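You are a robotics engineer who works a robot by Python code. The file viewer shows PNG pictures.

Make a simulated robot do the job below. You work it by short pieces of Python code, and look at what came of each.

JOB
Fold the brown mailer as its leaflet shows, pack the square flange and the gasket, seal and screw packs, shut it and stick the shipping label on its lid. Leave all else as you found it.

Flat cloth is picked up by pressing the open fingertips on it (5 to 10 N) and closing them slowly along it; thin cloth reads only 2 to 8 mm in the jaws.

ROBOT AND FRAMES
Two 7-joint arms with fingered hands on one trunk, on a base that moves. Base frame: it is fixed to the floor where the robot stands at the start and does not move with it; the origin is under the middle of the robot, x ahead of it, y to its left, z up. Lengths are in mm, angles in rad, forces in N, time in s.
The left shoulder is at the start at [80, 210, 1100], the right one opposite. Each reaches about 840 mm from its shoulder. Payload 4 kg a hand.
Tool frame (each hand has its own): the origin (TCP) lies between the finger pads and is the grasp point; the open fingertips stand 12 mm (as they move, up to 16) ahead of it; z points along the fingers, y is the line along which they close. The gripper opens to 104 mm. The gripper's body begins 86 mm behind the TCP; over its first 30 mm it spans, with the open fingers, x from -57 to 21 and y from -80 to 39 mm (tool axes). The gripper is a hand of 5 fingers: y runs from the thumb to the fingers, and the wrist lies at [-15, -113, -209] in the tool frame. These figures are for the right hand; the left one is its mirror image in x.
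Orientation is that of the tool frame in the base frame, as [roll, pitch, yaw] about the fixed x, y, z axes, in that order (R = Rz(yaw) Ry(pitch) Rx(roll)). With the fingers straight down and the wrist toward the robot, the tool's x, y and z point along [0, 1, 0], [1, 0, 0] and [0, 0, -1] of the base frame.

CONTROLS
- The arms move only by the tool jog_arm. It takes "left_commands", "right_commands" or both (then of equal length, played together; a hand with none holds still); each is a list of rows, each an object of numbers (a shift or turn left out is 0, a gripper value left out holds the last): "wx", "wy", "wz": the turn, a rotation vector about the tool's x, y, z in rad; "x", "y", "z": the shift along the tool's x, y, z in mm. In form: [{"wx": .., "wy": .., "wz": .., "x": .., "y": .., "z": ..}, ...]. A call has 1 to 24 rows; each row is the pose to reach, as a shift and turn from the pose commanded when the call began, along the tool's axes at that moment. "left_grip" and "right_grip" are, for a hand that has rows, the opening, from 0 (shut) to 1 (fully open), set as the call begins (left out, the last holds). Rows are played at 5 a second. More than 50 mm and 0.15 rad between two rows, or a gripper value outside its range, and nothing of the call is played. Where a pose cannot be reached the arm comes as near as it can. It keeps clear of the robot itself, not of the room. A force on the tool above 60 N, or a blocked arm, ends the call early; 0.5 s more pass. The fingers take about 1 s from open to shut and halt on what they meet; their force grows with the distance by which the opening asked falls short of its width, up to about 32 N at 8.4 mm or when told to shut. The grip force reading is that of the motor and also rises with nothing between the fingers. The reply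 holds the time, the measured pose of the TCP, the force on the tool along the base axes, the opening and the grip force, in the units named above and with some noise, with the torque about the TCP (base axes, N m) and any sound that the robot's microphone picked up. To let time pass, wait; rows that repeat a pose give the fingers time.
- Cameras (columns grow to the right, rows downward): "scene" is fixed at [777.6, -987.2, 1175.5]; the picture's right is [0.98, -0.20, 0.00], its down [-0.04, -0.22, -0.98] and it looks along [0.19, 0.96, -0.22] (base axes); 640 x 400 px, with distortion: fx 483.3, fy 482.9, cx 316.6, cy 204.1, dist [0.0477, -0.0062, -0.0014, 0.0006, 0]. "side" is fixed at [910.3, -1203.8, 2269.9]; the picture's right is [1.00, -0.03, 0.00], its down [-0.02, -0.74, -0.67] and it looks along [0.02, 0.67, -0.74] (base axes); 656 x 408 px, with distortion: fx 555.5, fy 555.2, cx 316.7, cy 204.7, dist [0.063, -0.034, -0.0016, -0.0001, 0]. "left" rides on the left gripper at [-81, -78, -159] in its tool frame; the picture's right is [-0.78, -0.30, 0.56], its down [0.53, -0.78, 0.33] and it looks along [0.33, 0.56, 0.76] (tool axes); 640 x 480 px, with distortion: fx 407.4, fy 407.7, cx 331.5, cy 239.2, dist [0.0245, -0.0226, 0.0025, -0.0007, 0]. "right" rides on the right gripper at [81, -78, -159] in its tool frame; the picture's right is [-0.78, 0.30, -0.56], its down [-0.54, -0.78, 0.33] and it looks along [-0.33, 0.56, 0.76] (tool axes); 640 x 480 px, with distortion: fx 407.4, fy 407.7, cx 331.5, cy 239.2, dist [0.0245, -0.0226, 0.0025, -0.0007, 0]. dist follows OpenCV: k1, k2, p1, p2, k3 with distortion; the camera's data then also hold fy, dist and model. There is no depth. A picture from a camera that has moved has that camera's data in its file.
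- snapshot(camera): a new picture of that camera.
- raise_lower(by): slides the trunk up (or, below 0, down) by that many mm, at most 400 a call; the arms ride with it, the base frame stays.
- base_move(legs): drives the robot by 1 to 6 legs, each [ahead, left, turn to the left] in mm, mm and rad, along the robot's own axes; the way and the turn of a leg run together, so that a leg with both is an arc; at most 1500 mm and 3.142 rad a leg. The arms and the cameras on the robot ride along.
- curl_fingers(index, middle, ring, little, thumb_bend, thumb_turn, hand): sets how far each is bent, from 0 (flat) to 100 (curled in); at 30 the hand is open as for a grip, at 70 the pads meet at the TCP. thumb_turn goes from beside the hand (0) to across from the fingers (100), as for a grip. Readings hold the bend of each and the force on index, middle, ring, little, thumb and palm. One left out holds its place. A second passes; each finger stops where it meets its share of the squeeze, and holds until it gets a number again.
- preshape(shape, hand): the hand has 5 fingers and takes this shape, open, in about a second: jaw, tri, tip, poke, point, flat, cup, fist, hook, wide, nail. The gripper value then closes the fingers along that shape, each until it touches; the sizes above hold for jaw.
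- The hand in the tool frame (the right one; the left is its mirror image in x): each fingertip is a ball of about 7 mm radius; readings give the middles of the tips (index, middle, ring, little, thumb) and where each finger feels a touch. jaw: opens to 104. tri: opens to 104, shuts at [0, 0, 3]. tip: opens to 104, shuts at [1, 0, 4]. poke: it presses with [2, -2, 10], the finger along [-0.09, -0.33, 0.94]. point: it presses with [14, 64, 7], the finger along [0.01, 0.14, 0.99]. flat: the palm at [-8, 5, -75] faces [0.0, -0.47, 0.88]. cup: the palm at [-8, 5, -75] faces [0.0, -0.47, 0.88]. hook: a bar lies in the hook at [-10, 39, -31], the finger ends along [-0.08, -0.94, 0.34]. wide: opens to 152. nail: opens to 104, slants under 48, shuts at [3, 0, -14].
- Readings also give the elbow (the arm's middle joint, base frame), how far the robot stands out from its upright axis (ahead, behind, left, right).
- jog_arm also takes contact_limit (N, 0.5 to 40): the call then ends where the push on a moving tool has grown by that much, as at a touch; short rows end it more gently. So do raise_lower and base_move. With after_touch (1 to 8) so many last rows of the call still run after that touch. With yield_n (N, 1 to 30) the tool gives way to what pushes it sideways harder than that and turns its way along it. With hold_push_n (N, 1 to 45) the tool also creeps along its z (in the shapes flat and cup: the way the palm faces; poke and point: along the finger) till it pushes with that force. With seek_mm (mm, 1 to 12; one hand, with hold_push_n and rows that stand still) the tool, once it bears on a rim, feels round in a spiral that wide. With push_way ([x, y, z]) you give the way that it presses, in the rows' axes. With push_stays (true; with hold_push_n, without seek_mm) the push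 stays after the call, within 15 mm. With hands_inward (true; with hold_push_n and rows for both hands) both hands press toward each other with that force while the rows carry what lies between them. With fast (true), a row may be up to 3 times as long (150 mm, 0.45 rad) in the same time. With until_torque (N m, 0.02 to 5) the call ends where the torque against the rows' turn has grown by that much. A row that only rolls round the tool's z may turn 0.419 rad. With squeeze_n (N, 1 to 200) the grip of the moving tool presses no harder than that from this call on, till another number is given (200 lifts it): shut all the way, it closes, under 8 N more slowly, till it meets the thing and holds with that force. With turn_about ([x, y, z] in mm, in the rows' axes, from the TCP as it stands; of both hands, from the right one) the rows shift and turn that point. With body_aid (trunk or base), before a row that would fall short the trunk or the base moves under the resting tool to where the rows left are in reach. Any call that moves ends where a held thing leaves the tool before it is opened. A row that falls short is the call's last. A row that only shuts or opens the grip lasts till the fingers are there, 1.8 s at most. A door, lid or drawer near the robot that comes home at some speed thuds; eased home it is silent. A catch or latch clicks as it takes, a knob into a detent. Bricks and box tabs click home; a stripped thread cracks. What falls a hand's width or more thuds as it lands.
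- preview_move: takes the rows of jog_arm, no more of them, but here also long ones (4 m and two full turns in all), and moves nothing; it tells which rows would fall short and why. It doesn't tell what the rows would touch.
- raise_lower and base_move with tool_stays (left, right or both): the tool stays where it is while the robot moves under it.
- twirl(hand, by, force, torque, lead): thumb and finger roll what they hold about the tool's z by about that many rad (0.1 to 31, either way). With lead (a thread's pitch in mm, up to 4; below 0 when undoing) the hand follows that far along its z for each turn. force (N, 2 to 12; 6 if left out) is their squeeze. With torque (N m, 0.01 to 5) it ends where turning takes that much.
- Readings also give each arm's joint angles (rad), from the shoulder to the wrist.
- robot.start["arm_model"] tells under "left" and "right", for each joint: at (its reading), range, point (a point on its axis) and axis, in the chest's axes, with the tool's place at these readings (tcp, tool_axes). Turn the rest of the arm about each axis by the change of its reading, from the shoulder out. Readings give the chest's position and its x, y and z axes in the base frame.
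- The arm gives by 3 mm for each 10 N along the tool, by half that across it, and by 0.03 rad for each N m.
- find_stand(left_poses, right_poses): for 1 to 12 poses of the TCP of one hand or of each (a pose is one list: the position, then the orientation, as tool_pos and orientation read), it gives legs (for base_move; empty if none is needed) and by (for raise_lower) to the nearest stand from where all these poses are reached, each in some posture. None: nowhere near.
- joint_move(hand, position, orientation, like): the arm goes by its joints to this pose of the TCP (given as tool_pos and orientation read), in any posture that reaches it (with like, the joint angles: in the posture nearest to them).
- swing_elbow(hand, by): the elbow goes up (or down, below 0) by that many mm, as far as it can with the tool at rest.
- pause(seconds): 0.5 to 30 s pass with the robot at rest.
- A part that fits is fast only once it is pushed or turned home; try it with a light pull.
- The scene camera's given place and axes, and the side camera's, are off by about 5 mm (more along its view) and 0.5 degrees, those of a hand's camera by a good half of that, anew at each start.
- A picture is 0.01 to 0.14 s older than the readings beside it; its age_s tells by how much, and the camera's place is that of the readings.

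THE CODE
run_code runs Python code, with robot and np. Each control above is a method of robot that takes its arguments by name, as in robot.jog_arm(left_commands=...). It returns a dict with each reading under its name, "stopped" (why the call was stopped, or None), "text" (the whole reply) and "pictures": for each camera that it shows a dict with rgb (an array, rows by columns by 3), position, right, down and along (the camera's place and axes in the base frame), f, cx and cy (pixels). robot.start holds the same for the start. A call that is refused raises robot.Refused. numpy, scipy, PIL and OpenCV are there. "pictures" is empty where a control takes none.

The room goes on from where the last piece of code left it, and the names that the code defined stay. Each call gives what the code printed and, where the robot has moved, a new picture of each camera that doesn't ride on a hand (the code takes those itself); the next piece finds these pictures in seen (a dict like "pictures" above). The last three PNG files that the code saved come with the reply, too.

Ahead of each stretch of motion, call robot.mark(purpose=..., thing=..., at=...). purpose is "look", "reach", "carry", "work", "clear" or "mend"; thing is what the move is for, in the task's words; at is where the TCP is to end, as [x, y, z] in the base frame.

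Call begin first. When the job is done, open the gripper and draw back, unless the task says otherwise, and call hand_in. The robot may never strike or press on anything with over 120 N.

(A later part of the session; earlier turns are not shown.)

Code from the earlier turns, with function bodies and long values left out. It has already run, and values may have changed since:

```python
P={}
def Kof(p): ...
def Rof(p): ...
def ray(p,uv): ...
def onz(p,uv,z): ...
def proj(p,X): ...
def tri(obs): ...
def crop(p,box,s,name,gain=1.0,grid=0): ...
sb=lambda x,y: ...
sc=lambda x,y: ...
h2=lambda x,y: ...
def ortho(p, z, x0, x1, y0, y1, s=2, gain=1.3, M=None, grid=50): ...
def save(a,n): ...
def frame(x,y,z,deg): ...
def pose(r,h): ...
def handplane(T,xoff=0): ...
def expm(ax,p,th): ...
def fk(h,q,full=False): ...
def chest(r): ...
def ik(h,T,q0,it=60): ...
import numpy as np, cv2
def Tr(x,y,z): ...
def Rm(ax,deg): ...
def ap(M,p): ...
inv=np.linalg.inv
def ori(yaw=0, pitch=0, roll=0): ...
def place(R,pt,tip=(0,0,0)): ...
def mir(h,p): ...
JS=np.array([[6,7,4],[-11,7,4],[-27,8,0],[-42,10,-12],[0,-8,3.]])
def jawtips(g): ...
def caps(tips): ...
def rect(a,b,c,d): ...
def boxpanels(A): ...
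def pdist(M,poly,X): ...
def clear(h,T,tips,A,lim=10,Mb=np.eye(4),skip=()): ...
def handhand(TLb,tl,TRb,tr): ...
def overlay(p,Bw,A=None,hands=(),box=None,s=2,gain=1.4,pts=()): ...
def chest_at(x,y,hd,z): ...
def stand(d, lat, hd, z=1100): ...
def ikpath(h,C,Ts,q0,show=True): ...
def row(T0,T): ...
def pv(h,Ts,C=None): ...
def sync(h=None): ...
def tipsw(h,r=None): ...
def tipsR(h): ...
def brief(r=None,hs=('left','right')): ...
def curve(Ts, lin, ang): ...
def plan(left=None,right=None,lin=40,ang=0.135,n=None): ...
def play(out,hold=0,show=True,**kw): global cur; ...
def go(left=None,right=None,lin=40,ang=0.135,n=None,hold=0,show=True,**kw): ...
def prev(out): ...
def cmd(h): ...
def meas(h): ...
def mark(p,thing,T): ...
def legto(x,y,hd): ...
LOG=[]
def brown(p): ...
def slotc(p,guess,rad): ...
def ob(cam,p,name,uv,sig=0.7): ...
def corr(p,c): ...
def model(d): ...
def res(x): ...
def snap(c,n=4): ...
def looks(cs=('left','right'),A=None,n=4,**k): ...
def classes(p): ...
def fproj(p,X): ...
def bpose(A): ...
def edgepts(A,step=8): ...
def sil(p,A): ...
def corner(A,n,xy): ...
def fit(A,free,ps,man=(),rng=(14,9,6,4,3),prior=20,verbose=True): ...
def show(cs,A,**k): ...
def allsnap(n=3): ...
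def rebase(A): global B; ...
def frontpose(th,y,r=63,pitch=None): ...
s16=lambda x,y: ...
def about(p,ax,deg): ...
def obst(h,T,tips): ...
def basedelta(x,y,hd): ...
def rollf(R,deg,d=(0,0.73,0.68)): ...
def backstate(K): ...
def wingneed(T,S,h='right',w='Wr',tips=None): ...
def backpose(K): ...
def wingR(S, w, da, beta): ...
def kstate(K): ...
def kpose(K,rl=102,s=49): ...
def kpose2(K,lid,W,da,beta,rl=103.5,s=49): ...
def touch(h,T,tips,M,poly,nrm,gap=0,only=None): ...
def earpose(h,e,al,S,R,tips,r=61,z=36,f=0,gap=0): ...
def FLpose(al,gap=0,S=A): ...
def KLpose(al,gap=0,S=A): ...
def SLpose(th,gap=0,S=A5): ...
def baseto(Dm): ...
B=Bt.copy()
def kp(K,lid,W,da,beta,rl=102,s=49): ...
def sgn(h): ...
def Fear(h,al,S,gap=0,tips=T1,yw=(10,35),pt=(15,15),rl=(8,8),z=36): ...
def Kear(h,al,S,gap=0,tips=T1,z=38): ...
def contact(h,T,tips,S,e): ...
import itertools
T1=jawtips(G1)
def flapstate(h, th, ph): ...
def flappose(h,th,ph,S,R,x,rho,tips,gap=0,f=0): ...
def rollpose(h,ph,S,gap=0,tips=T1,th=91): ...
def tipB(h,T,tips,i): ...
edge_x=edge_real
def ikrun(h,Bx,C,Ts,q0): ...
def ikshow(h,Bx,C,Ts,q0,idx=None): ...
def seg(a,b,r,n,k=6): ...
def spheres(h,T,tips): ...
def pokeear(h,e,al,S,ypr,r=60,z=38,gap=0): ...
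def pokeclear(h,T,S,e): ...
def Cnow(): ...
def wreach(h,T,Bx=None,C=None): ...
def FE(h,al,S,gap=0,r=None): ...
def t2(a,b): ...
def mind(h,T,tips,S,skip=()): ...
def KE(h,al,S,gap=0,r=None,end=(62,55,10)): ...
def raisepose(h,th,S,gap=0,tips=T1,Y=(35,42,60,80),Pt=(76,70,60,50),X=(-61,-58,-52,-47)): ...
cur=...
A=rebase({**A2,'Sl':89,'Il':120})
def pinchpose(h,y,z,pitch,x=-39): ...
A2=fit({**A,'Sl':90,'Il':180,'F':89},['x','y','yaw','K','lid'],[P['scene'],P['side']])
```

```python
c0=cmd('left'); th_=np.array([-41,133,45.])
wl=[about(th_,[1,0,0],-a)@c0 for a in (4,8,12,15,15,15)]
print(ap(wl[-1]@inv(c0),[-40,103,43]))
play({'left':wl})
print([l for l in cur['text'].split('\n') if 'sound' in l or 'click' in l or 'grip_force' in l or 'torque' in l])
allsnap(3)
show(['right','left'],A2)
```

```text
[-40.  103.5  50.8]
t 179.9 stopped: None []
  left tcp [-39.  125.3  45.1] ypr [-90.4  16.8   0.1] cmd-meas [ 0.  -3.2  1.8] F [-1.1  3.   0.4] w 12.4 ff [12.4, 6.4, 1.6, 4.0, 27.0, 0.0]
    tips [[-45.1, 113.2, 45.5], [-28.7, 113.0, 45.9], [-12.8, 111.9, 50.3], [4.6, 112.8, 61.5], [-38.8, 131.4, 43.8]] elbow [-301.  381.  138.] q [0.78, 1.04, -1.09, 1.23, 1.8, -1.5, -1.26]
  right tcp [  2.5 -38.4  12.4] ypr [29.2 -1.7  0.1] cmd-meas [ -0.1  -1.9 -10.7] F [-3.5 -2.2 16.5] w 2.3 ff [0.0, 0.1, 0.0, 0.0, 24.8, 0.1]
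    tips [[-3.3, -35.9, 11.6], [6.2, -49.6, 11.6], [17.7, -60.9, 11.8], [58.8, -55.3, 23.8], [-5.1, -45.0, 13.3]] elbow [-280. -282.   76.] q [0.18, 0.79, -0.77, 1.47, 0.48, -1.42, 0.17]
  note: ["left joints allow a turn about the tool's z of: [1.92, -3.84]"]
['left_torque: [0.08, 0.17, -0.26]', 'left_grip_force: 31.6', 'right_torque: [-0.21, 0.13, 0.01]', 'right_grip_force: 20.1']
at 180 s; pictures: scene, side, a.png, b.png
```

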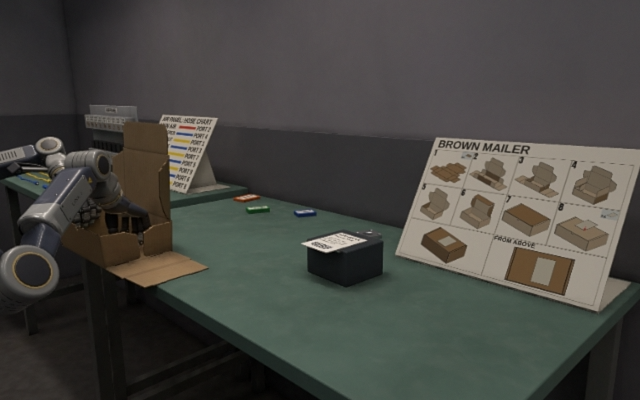

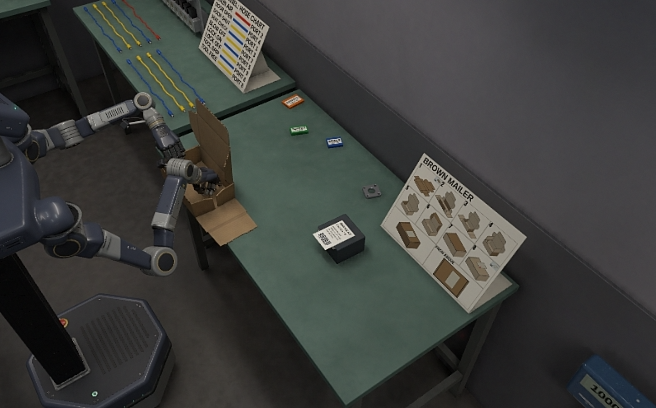

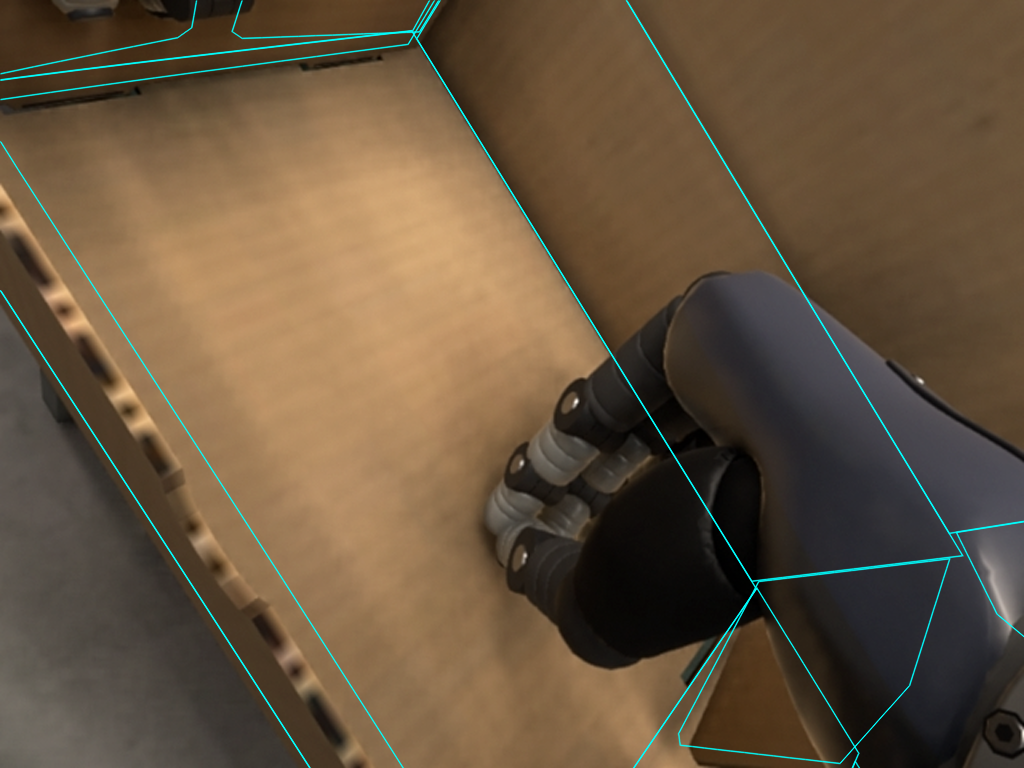

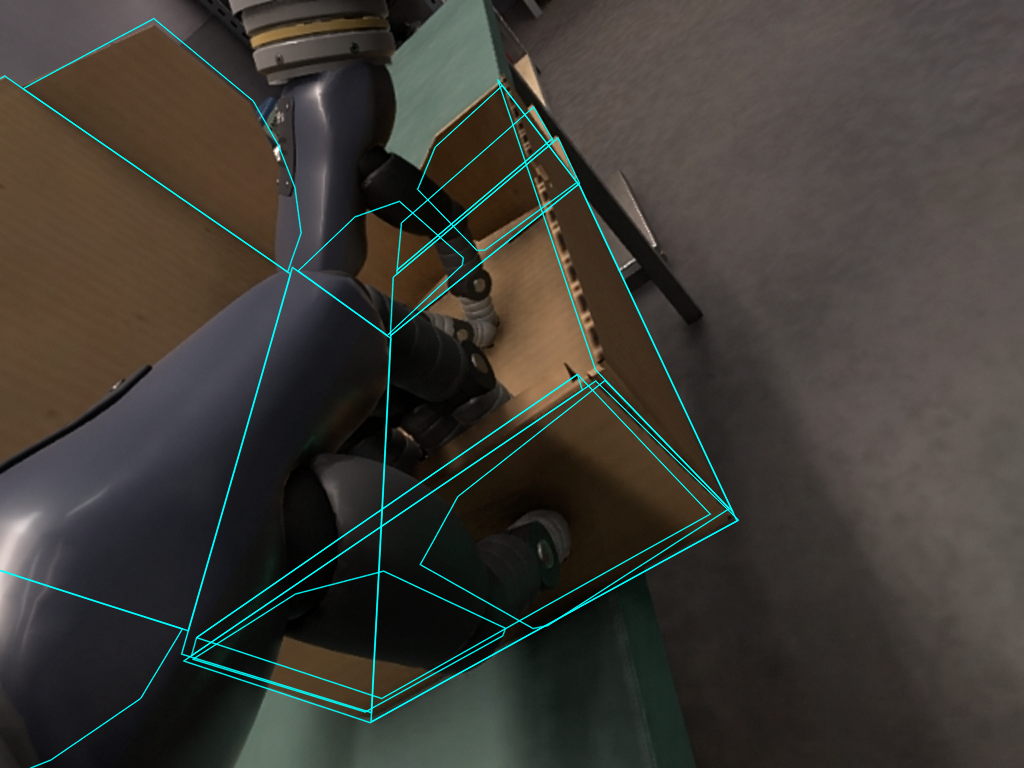

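```python
print(cur['text']); 
allsnap(5)
crop(P['right'],(0,0,300,100),4.2,'a.png',gain=2.0,grid=20)
print(LOG[-3:] if isinstance(LOG,list) and len(str(LOG[-1]))<400 else type(LOG))
```

```text
time_s: 179.9
left_tool_pos: [417.9, 311.0, 846.6]
left_orientation: [2.848, -0.001, 0.601]
left_force: [-2.6, 1.9, 0.4]
left_mean force: [-1.73, 1.47, 0.26]
left_torque: [0.08, 0.17, -0.26]
left_grip_width: 12.4
left_grip_force: 31.6
left_shape: jaw
left_bend: [68.0, 67.0, 66.0, 65.0, 66.0, 100.0]
left_finger forces: [12.4, 6.4, 1.6, 4.0, 27.0, 0.0]
left_fingertips: [[-6.0, 11.7, 3.1], [10.4, 11.9, 2.8], [26.3, 14.2, -1.1], [43.7, 16.4, -12.1], [0.2, -6.2, -0.5]]
left_touch: [[-6.5, 7.5, 2.1], [10.6, 7.9, 1.0], [27.2, 8.8, -1.2], [43.1, 12.1, -14.3], [0.2, -2.2, 1.0]]
left_joint angles: [0.778, 1.045, -1.091, 1.225, 1.803, -1.499, -1.26]
left_elbow: [57.0, 371.2, 939.3]
right_tool_pos: [545.4, 200.3, 813.9]
right_orientation: [-3.112, -0.002, 2.688]
right_force: [-1.6, -3.8, 16.5]
right_mean force: [-1.97, -3.86, 17.23]
right_torque: [-0.21, 0.13, 0.01]
right_grip_width: 2.3
right_grip_force: 20.1
right_shape: jaw
right_bend: [73.0, 73.0, 71.0, 45.0, 63.0, 100.0]
right_finger forces: [0.0, 0.1, 0.0, 0.0, 24.8, 0.1]
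right_fingertips: [[5.0, -3.9, 0.9], [-11.6, -2.3, 0.8], [-27.1, 2.3, 0.5], [-42.2, 40.5, -12.7], [-2.1, -9.9, -0.6]]
right_touch: [-, -, -, -, [0.0, -9.2, 5.1]]
right_joint angles: [0.182, 0.791, -0.773, 1.473, 0.478, -1.415, 0.166]
right_elbow: [452.5, -160.8, 877.7]
left joints allow a turn about the tool's z of: [1.92, -3.84]
trunk travel left (down, up): [-474.0, 366.0]
robot x, y, heading: [77.0, -98.6, 0.596]
stands out: [623.0, 270.0, 475.0, 329.0]
chest position: [75.6, -100.4, 1099.5]
chest axes: [[0.8266, 0.5628, -0.0009], [-0.5628, 0.8266, -0.0009], [0.0002, 0.0012, 1.0]]
<class 'list'>
at 180 s; pictures: a.png
```

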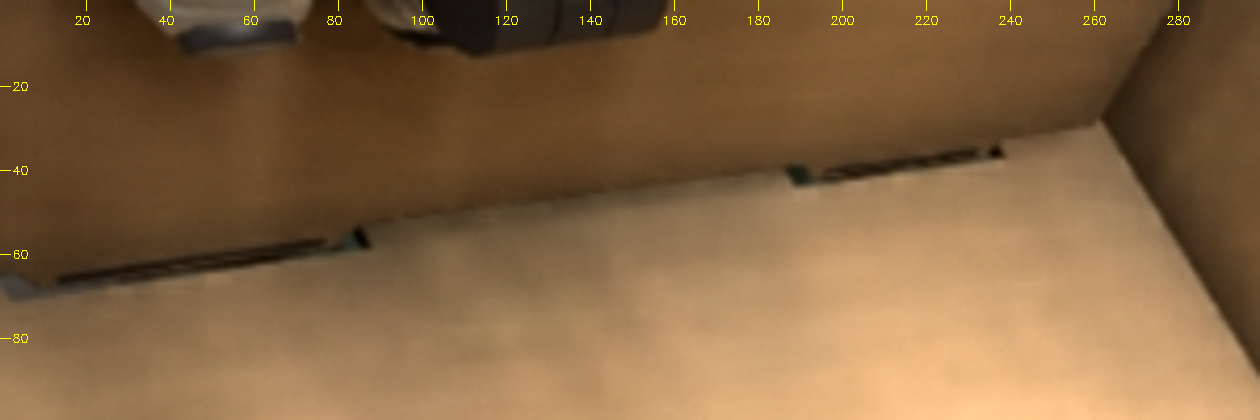

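```python
c0=cmd('left'); th_=np.array([-39,131.4,44.])
wl=[Tr(0,0,-dz)@about(th_,[1,0,0],a)@c0 for a,dz in ((5,1),(11,2),(16,3),(20,4),(20,4))]
play({'left':wl})
def heard(): return [l for l in cur['text'].split('\n') if not l.startswith(('left','right','time','trunk','robot','stands','chest'))]
print(heard())
allsnap(5)
crop(P['right'],(0,0,300,100),4.2,'a.png',gain=2.0,grid=20)
crop(P['left'],(290,200,480,380),5,'b.png',gain=1.8,grid=20)
```

```text
t 180.9 stopped: None [('heard', 'click, click')]
  left tcp [-39.  124.2  45.4] ypr [-90.1  -2.3   0.3] cmd-meas [ 0.  -2.5 -5.9] F [-1.1  4.   9.2] w 12.1 ff [14.0, 7.3, 1.0, 0.0, 25.4, 0.0]
    tips [[-44.8, 113.1, 43.2], [-28.2, 113.3, 43.0], [-12.1, 112.4, 46.8], [4.2, 112.0, 58.1], [-39.6, 131.6, 45.0]] elbow [-272.  383.  183.] q [0.7, 1.2, -1.21, 1.31, 1.63, -1.49, -1.04]
  right tcp [  2.5 -38.4  12.4] ypr [29.2 -1.5 -0. ] cmd-meas [ -0.   -1.8 -10.7] F [-1.7 -1.1 16.4] w 2.3 ff [0.0, 0.0, 0.0, 0.1, 23.0, 0.0]
    tips [[-3.4, -36.0, 11.6], [6.1, -49.7, 11.7], [17.7, -61.0, 11.8], [58.7, -55.3, 24.0], [-4.7, -44.9, 12.0]] elbow [-282. -282.   75.] q [0.18, 0.79, -0.77, 1.47, 0.48, -1.41, 0.16]
  note: ["left joints allow a turn about the tool's z of: [1.92, -3.84]", 'heard: click, click']
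['heard: click, click']
at 181 s; pictures: scene, side, a.png, b.png
```

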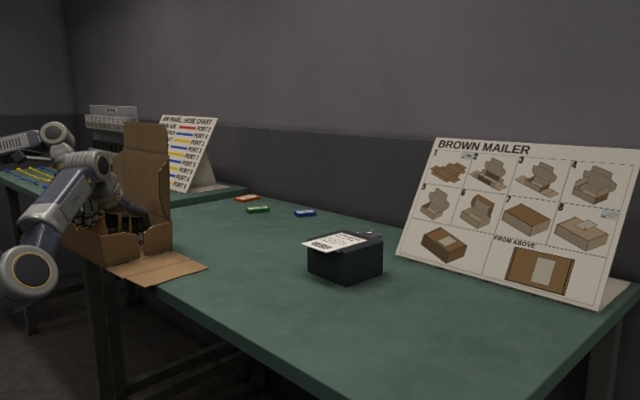

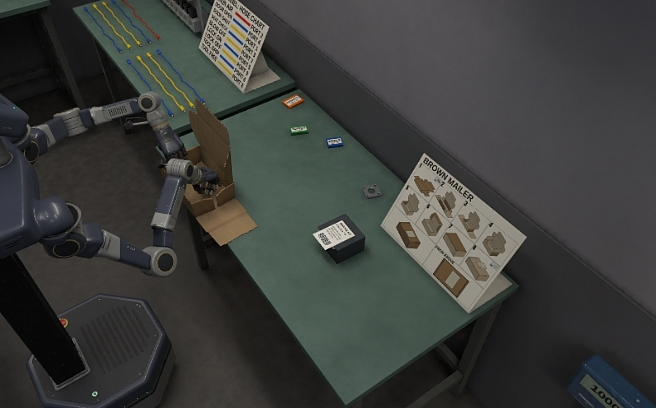

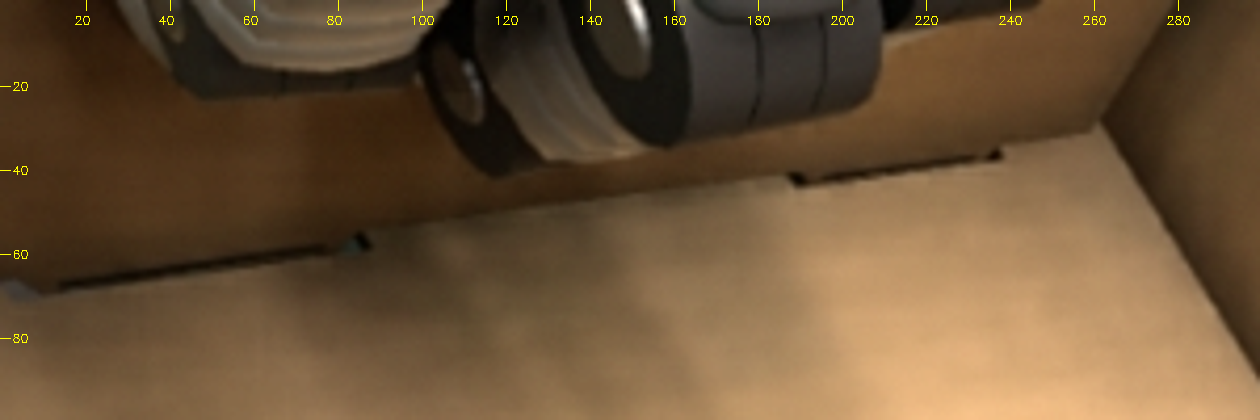

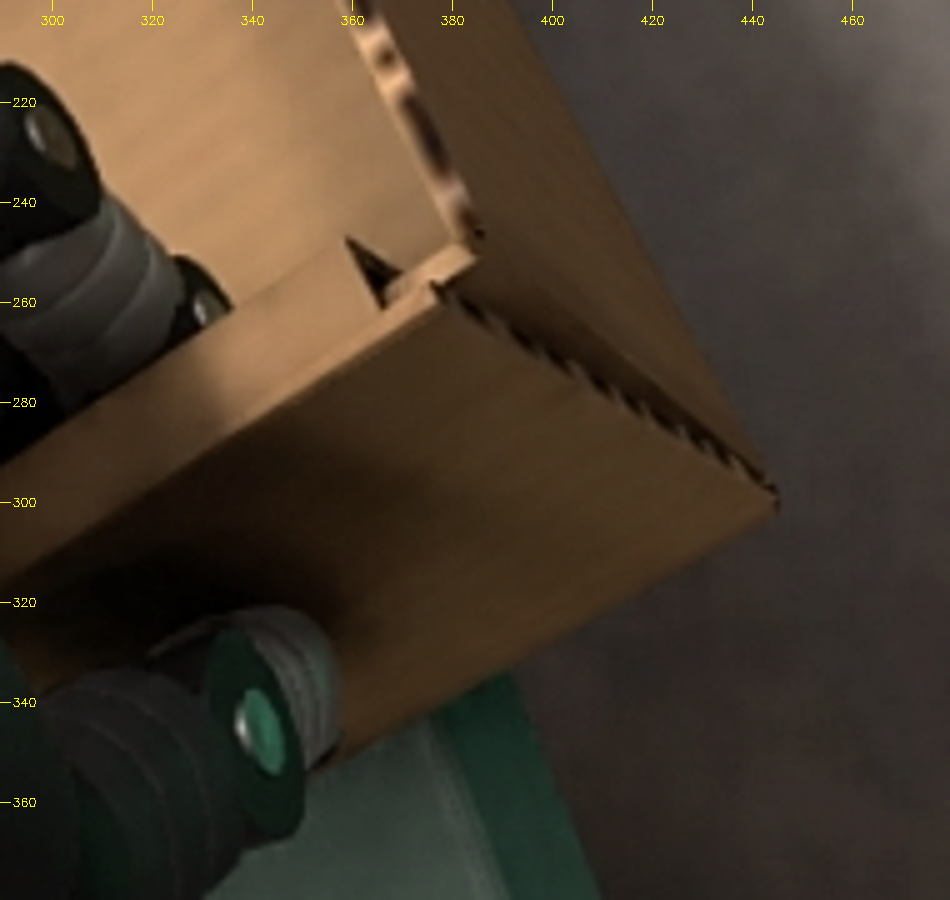

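```python
allsnap(3)
A2=fit({**A,'Sl':90,'Il':180,'F':88,'Fl':90,'Kl':90},['x','y','yaw','K','lid'],[P['scene'],P['side']])
A=rebase(A2); print(A, edge_x(0),edge_x(-245))
def wingpush(h,W,S,ypr,a=38,d=48,rec=0,tips=T1,face=+1,f=0):
    e='W'+h[0]; s=sgn(h); M,poly=boxpanels({**S,e:W})[e]; sy=np.sign(poly[2,1])
    T=place(ori(s*ypr[0],ypr[1],s*ypr[2]),ap(M,[a,sy*d,face*8.3]),mir(h,tips[f]))
    return Tr(rec,0,0)@T
LH=place(ori(-30,0,0),(3,42,12))
M,_=boxpanels(A)['Wr']; print(M.round(2))
for W in (49,20,-26):
    o=[]
    for ypr in itertools.product((-25,-10,5,20),(50,65,80),(-30,0,30)):
        T=wingpush('right',W,A,ypr); S={**A,'Wr':W}
        M,poly=boxpanels(S)['Wr']; Sp,Rr,N=spheres('right',T,T1); d=pdist(M,poly,Sp)-Rr
        o.append((round(float(d.min()),1),N[d.argmin()],mind('right',T,T1,S,skip=('Wr',)),handhand(LH,JS,T,T1)[0],ypr))
    for x in sorted(o,key=lambda x:-min(x[0]*3+10,x[2][0],x[3]-10))[:6]: print(W,x)
show(['side'],A)
```

```text
fit {'x': '0.9(0.6)', 'y': '1.6(0.5)', 'yaw': '0.3(0.1)', 'K': '87.6(0.5)', 'lid': '-0.9(0.6)'} n [75, 186] med 0.6
{'F': 88, 'z': 1, 'K': np.float64(87.55543086441148), 'lid': np.float64(-0.9221516628611623), 'Wr': 49, 'Fr': 86, 'Kr': 86, 'Fl': 90, 'Kl': 90, 'Sl': 90, 'Il': 180} -39.88042756688097 -48.454486197333196
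[[   0.1    0.8   -0.7   82.8]
 [   0.     0.7    0.8 -114.5]
 [   1.    -0.     0.    75.9]
 [   0.     0.     0.     1. ]]
49 (-0.3, 'index2', (11.3, 'Kr', 'thumb3'), 141.0, (5, 65, 30))
49 (-1.1, 'middle2', (4.4, 'Kr', 'thumb3'), 102.2, (-10, 50, 30))
49 (-2.1, 'middle3', (8.7, 'Kr', 'thumb3'), 141.0, (-10, 80, 30))
49 (-1.2, 'middle2', (3.5, 'Ir', 'flange'), 141.0, (5, 80, 30))
49 (-2.3, 'middle2', (5.0, 'Kr', 'thumb3'), 123.1, (-10, 65, 30))
49 (-2.6, 'index2', (13.0, 'Kr', 'thumb3'), 141.0, (5, 50, 30))
20 (0.1, 'index3', (10.5, 'Kr', 'thumb3'), 57.6, (-25, 50, 30))
20 (0.1, 'index3', (13.2, 'Fr', 'thumb1'), 85.8, (-25, 65, 30))
20 (0.1, 'index3', (19.3, 'Kr', 'thumb3'), 25.9, (-10, 50, 0))
20 (0.1, 'index3', (10.3, 'F', 'cam'), 40.9, (5, 50, -30))
20 (0.1, 'middle3', (12.5, 'Fr', 'thumb1'), 97.3, (20, 65, -30))
20 (0.1, 'index3', (9.7, 'Sr', 'flange'), 128.8, (-25, 80, 30))
-26 (0.1, 'index3', (16.6, 'Kr', 'thumb2'), 58.2, (-25, 50, 30))
-26 (0.1, 'index3', (19.6, 'Kr', 'thumb2'), 33.2, (-10, 50, 0))
-26 (0.1, 'index3', (27.1, 'Kr', 'thumb3'), 111.1, (-10, 50, 30))
-26 (0.1, 'index3', (18.7, 'F', 'cam'), 131.5, (-10, 65, 30))
-26 (0.1, 'index3', (34.8, 'Kr', 'thumb2'), 75.6, (5, 50, 0))
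-26 (0.1, 'index3', (36.9, 'Kr', 'thumb3'), 166.3, (5, 50, 30))
at 181 s; pictures: a.png
```

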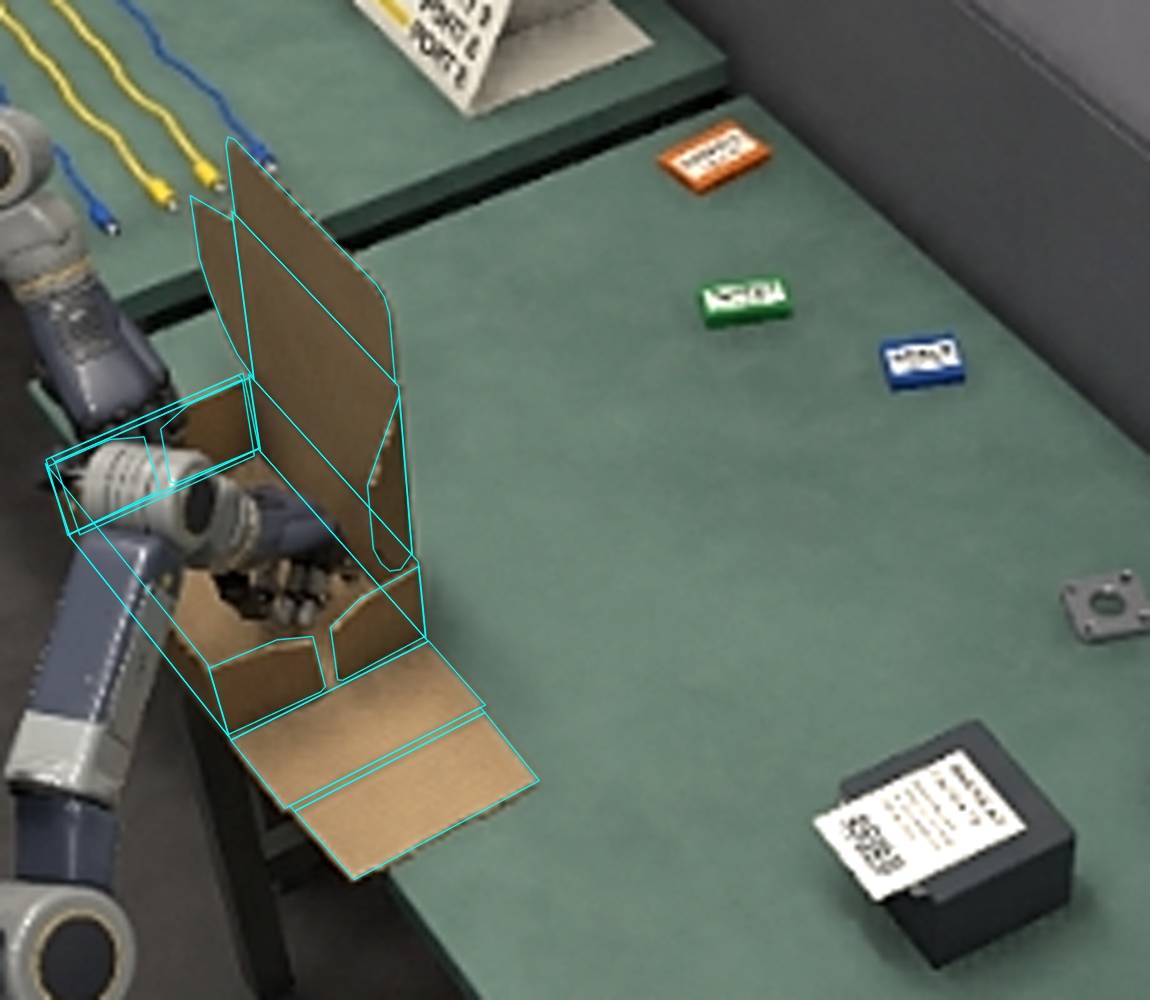

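```python
YW=(5,58,25)
Wp=Tr(-40,4,4)@wingpush('right',49,A,YW)
r0=meas('right')
Rw=[place(ori(28,0,0),(0,-41,50)),place(ori(20,22,8),(-8,-75,112)),Wp]
wr=plan(right=Rw,lin=35)['right']; n=len(wr)
print(n,[mind('right',T,T1,A)[0] for T in wr])
c0=cmd('left'); m0=meas('left'); L1=Tr(0,0,m0[2,3]-c0[2,3]-0.5)@c0
wl=[L1,L1]+[about([-39,122,45],[0,0,1],-2.5*min(1,(i+1)/4))@L1 for i in range(n-2)]
prev({'left':wl,'right':wr})
mark('reach','right lid wing of the mailer',Wp)
play({'left':wl,'right':wr},right_grip=0.44)
allsnap(3)
A2=fit({**A,'yaw':-2.5,'x':-5},['x','y','yaw','K','lid'],[P['scene'],P['side']])
show(['side','right'],A2)
```

```text
10 [16.1, 22.3, 31.2, 33.9, 25.8, 18.6, 12.3, 6.3, -0.1, 8.5]
preview (10 rows): ['every row is in reach']
t 183.4 stopped: None []
  left tcp [-40.5 121.6  45. ] ypr [-92.7  -2.7  -0. ] cmd-meas [ 1.1 -1.4 -0.1] F [-1.9 -0.8  2.2] w 11.0 ff [14.1, 6.4, 2.2, 0.2, 22.5, 0.1]
    tips [[-45.1, 109.6, 41.9], [-30.2, 110.2, 42.5], [-14.1, 108.9, 45.2], [1.6, 109.3, 56.4], [-40.8, 129.0, 44.6]] elbow [-267.  379.  182.] q [0.69, 1.21, -1.2, 1.3, 1.64, -1.52, -1.07]
  right tcp [ -12.5 -146.    99.6] ypr [ 4.3 58.  25.4] cmd-meas [ 0.4  1.9 -4. ] F [-0.2  1.4  6.9] w 42.0 ff [0.0, 0.1, 0.0, 0.0, 6.3, 0.0]
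    tips [[3.7, -137.4, 125.5], [11.0, -152.2, 121.0], [14.9, -168.5, 118.3], [14.0, -187.0, 123.2], [-23.5, -144.0, 78.2]] elbow [-501. -221.   -4.] q [0.76, -0.01, -0.63, 1.86, 1.38, -0.58, -1.03]
  note: ["left joints allow a turn about the tool's z of: [1.92, -3.84]", "right joints allow a turn about the tool's z of: [0.175, -5.585]"]
fit {'x': '1.7(0.5)', 'y': '0.1(0.5)', 'yaw': '0.9(0.1)', 'K': '87.4(0.5)', 'lid': '-0.8(0.7)'} n [96, 196] med 0.57
at 183 s; pictures: scene, side, a.png, b.png
```

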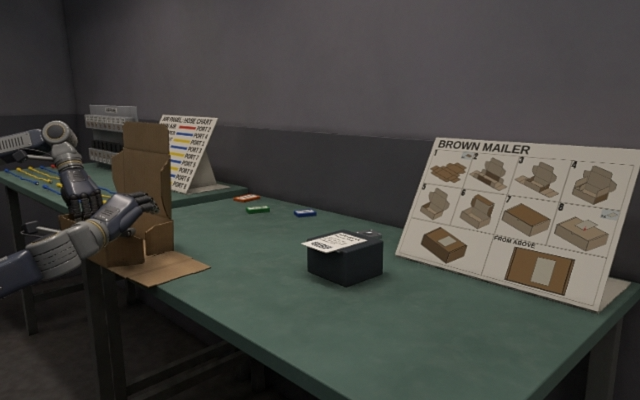

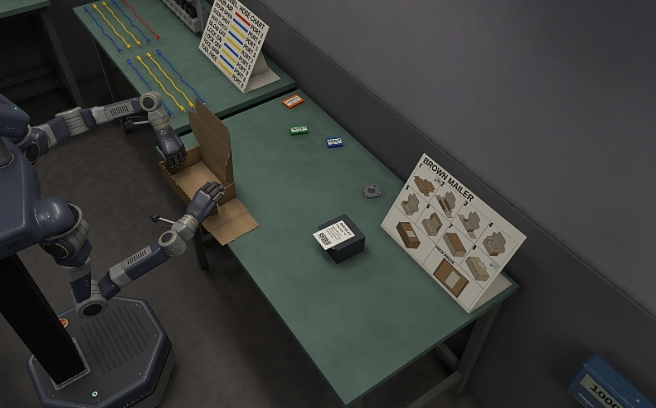

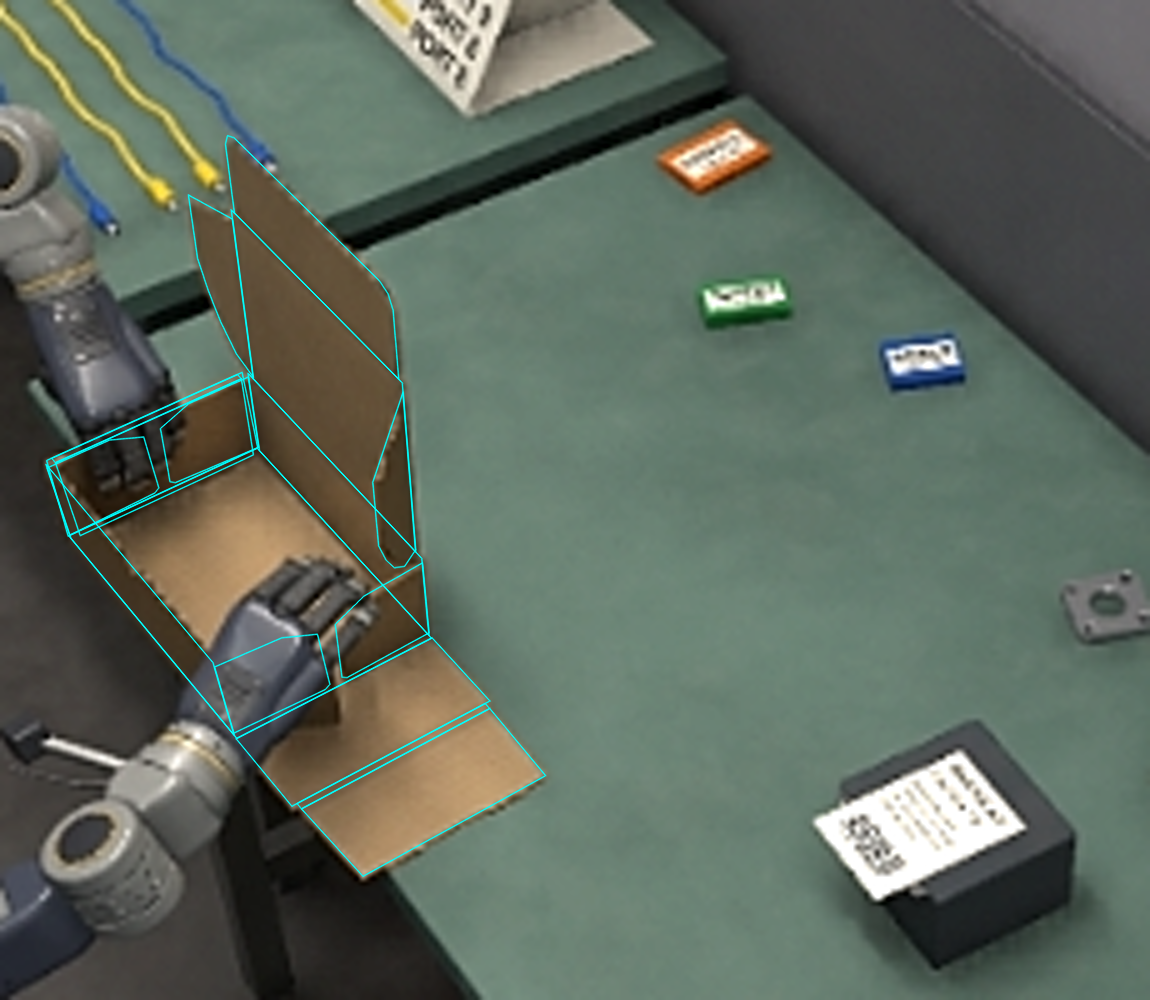

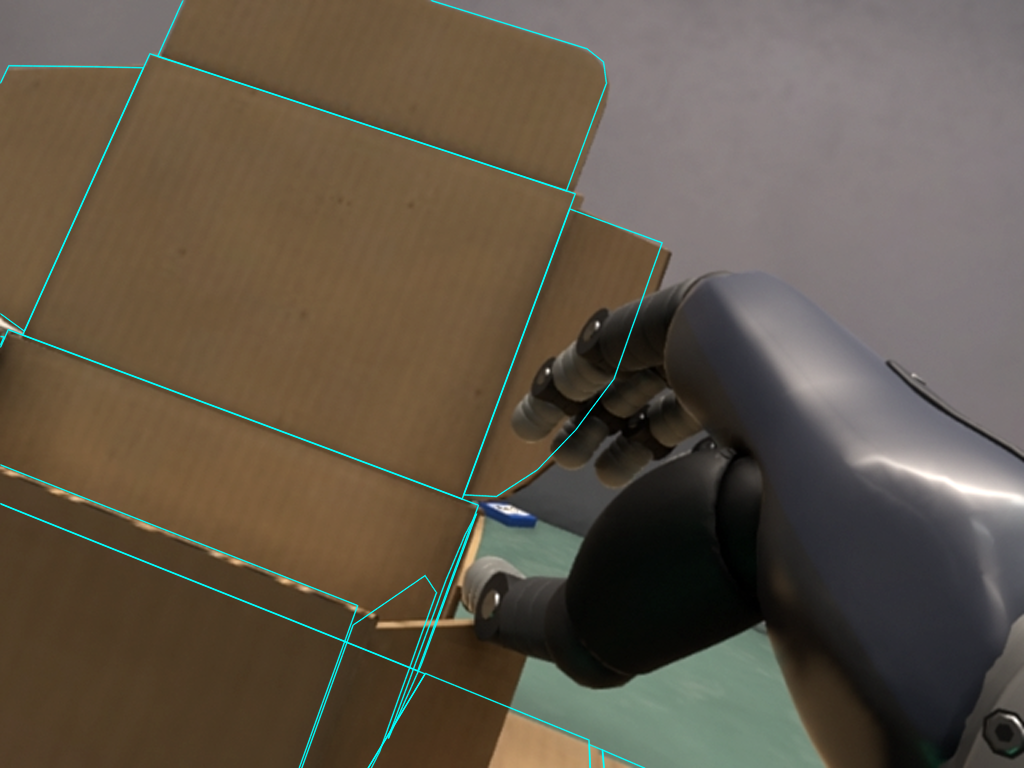

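```python
c0=cmd('right')
wr=[Tr(-2,0,16)@c0,Tr(-10,-6,26)@c0,Tr(-20,-26,26)@c0]
mark('mend','front right ear of the mailer',wr[-1])
play({'right':wr})
allsnap(3)
A2=fit({**A,'Fr':76},['x','y','yaw','K','lid'],[P['scene'],P['side']])
show(['side','right','left'],A2)
```

```text
t 184.5 stopped: None []
  left tcp [-40.1 121.5  45.2] ypr [-92.9  -2.8  -0.1] cmd-meas [ 0.7 -1.2 -0.3] F [-1.8  0.4  2.3] w 7.9 ff [15.3, 7.4, 3.0, 0.2, 25.8, 0.0]
    tips [[-43.7, 109.6, 41.1], [-28.8, 110.2, 41.3], [-14.0, 109.9, 45.3], [1.5, 109.9, 56.3], [-40.5, 129.2, 45.2]] elbow [-267.  379.  182.] q [0.68, 1.21, -1.2, 1.3, 1.64, -1.52, -1.07]
  right tcp [ -32.2 -168.8  122.8] ypr [ 5.4 58.  24.6] cmd-meas [ 0.  -1.3 -1.2] F [-0.3  0.2  0.8] w 46.4 ff [0.0, 0.0, 0.1, 0.1, 0.0, 0.0]
    tips [[-16.1, -159.9, 148.7], [-8.6, -174.7, 144.2], [-4.7, -191.0, 141.6], [-5.4, -209.5, 146.7], [-47.0, -168.7, 95.2]] elbow [-502. -215.   -3.] q [0.81, -0.02, -0.56, 1.96, 1.32, -0.72, -0.93]
  note: ["right joints allow a turn about the tool's z of: [0.349, -5.585]"]
fit {'x': '4.5(0.6)', 'y': '0.7(0.5)', 'yaw': '2.1(0.1)', 'K': '87.4(0.5)', 'lid': '-0.8(0.7)'} n [91, 194] med 0.58
at 184 s; pictures: scene, side, a.png, b.png, c.png
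```

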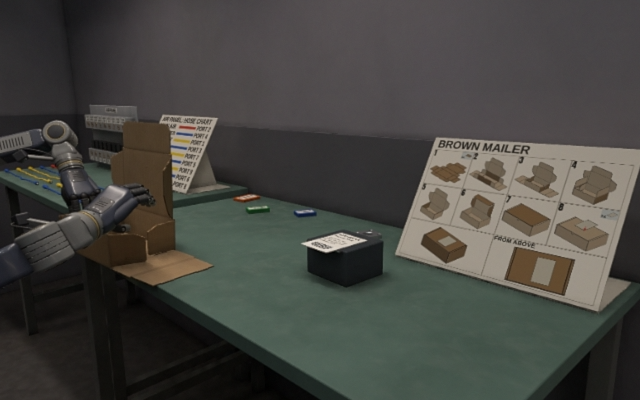

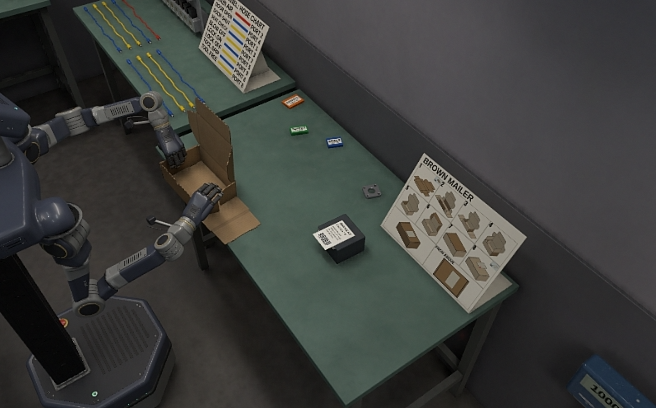

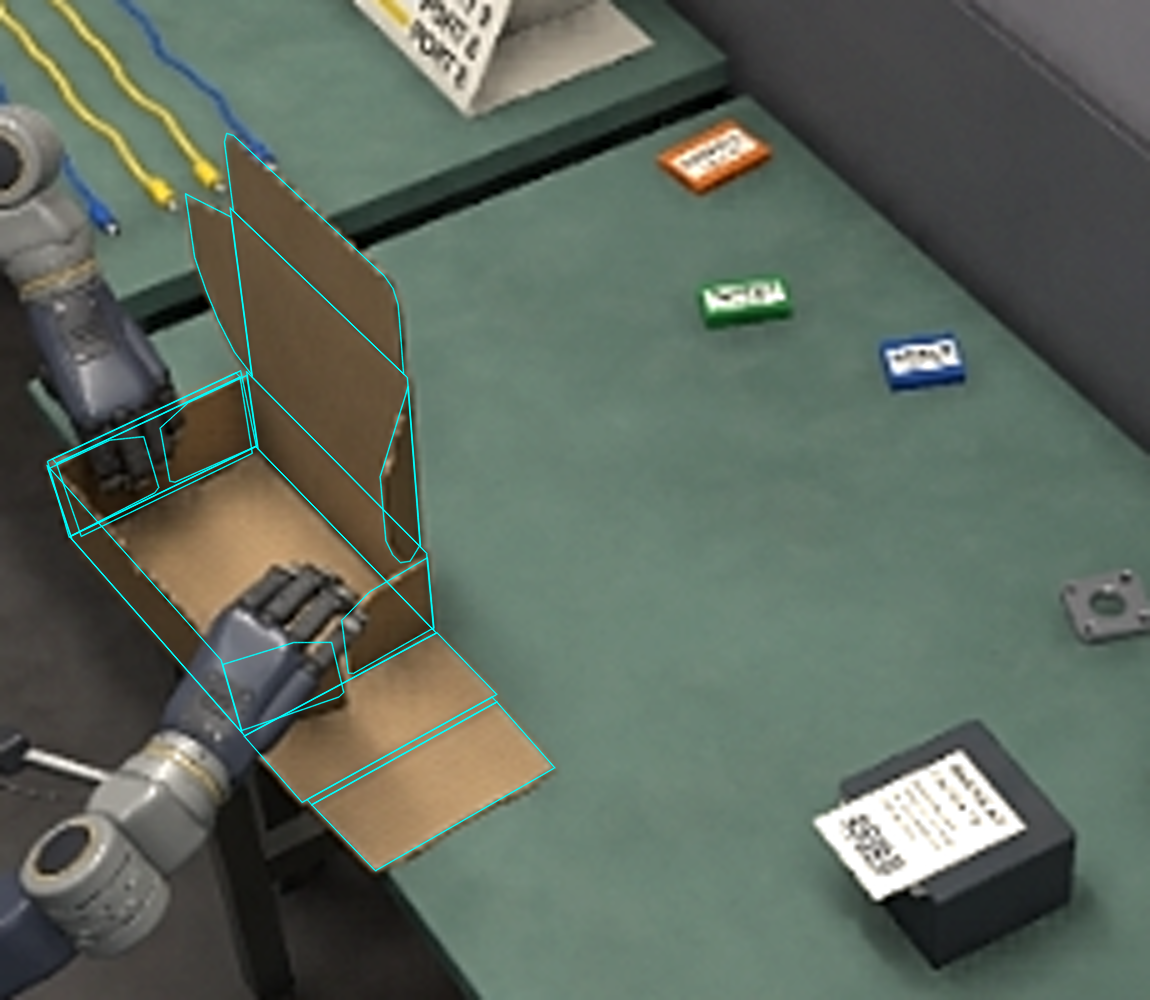

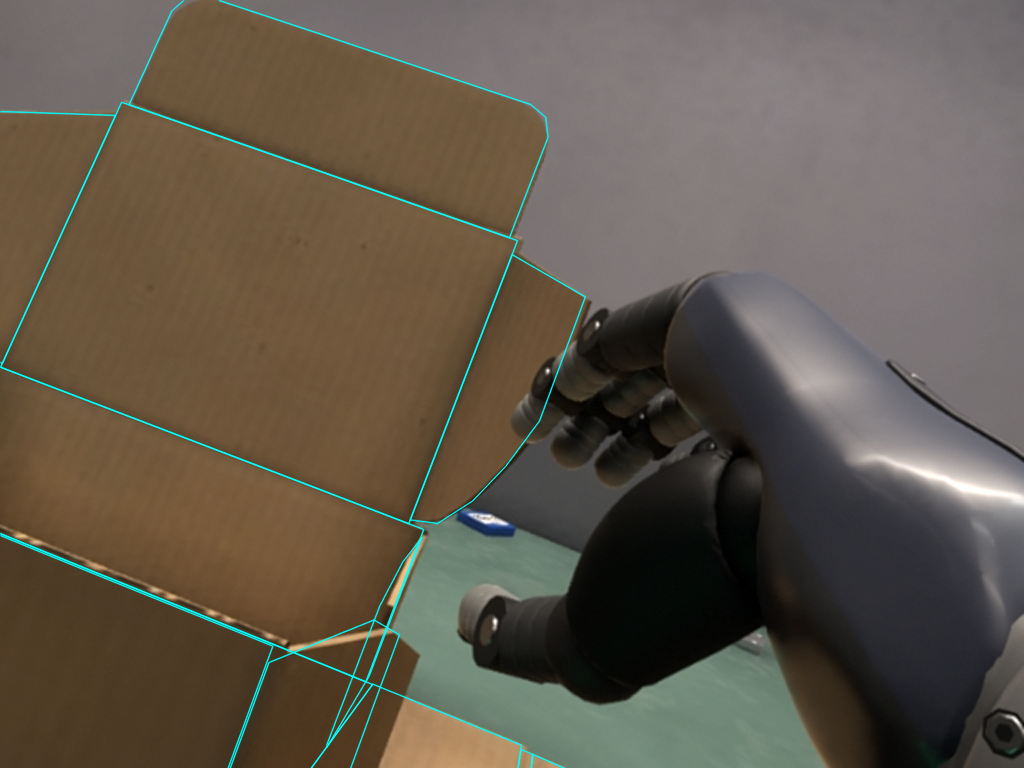

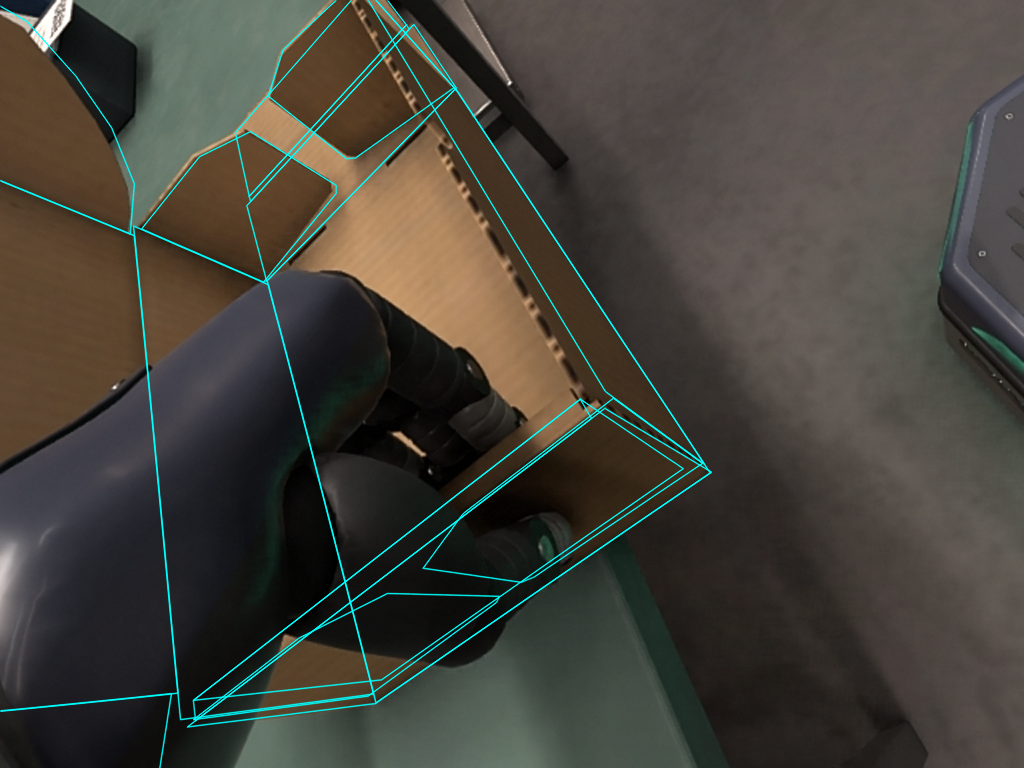

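```python
A=rebase({**A2,'F':90,'Fr':71}); print(edge_x(245),edge_x(0),edge_x(-245))
c0=cmd('left'); pv_=meas('left')[:3,3]
wl=[Tr(0,0,1)@about(pv_,[0,0,1],-a)@c0 for a in (2,4,6,7,7)]
mark('mend','the mailer, turned square to the table edge',wl[-1])
play({'left':wl})
allsnap(3)
A2=fit({**A,'yaw':-4,'x':-8},['x','y','yaw','K','lid'],[P['scene'],P['side']],rng=(20,14,9,6,4,3))
show(['side','right'],A2)
```

```text
-26.796107160618146 -44.443018601685615 -62.089930042753075
t 186.6 stopped: None [('heard', 'click, click')]
  left tcp [-39.2 122.3  46.4] ypr [-102.1   -3.     0.1] cmd-meas [-0.4 -1.3 -0.5] F [0.6 0.2 0.9] w 7.3 ff [12.9, 7.2, 4.1, 1.7, 25.7, 0.1]
    tips [[-48.2, 113.2, 41.8], [-31.0, 109.7, 42.8], [-15.6, 105.9, 46.1], [-0.0, 104.2, 57.6], [-36.4, 129.2, 46.0]] elbow [-253.  380.  186.] q [0.65, 1.22, -1.19, 1.24, 1.67, -1.58, -1.19]
  right tcp [ -42.2 -168.   121.7] ypr [ 3.3 57.8 24.7] cmd-meas [-0.8 -1.3 -0.1] F [-0.7 -0.2  0. ] w 46.1 ff [0.0, 0.1, 0.0, 0.1, 0.1, 0.1]
    tips [[-25.6, -159.7, 147.5], [-18.8, -174.7, 143.0], [-15.4, -191.1, 140.4], [-16.8, -209.6, 145.5], [-57.0, -167.4, 94.1]] elbow [-514. -197.   -3.] q [0.81, -0.02, -0.56, 1.96, 1.32, -0.72, -0.93]
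  note: ["left joints allow a turn about the tool's z of: [1.92, -3.84]", 'heard: click, click']
fit {'x': '-20.7(0.5)', 'y': '-2.7(0.6)', 'yaw': '-10.0(0.1)', 'K': '87.4(0.4)', 'lid': '-0.8(0.5)'} n [85, 196] med 0.58
at 187 s; pictures: scene, side, a.png, b.png
```

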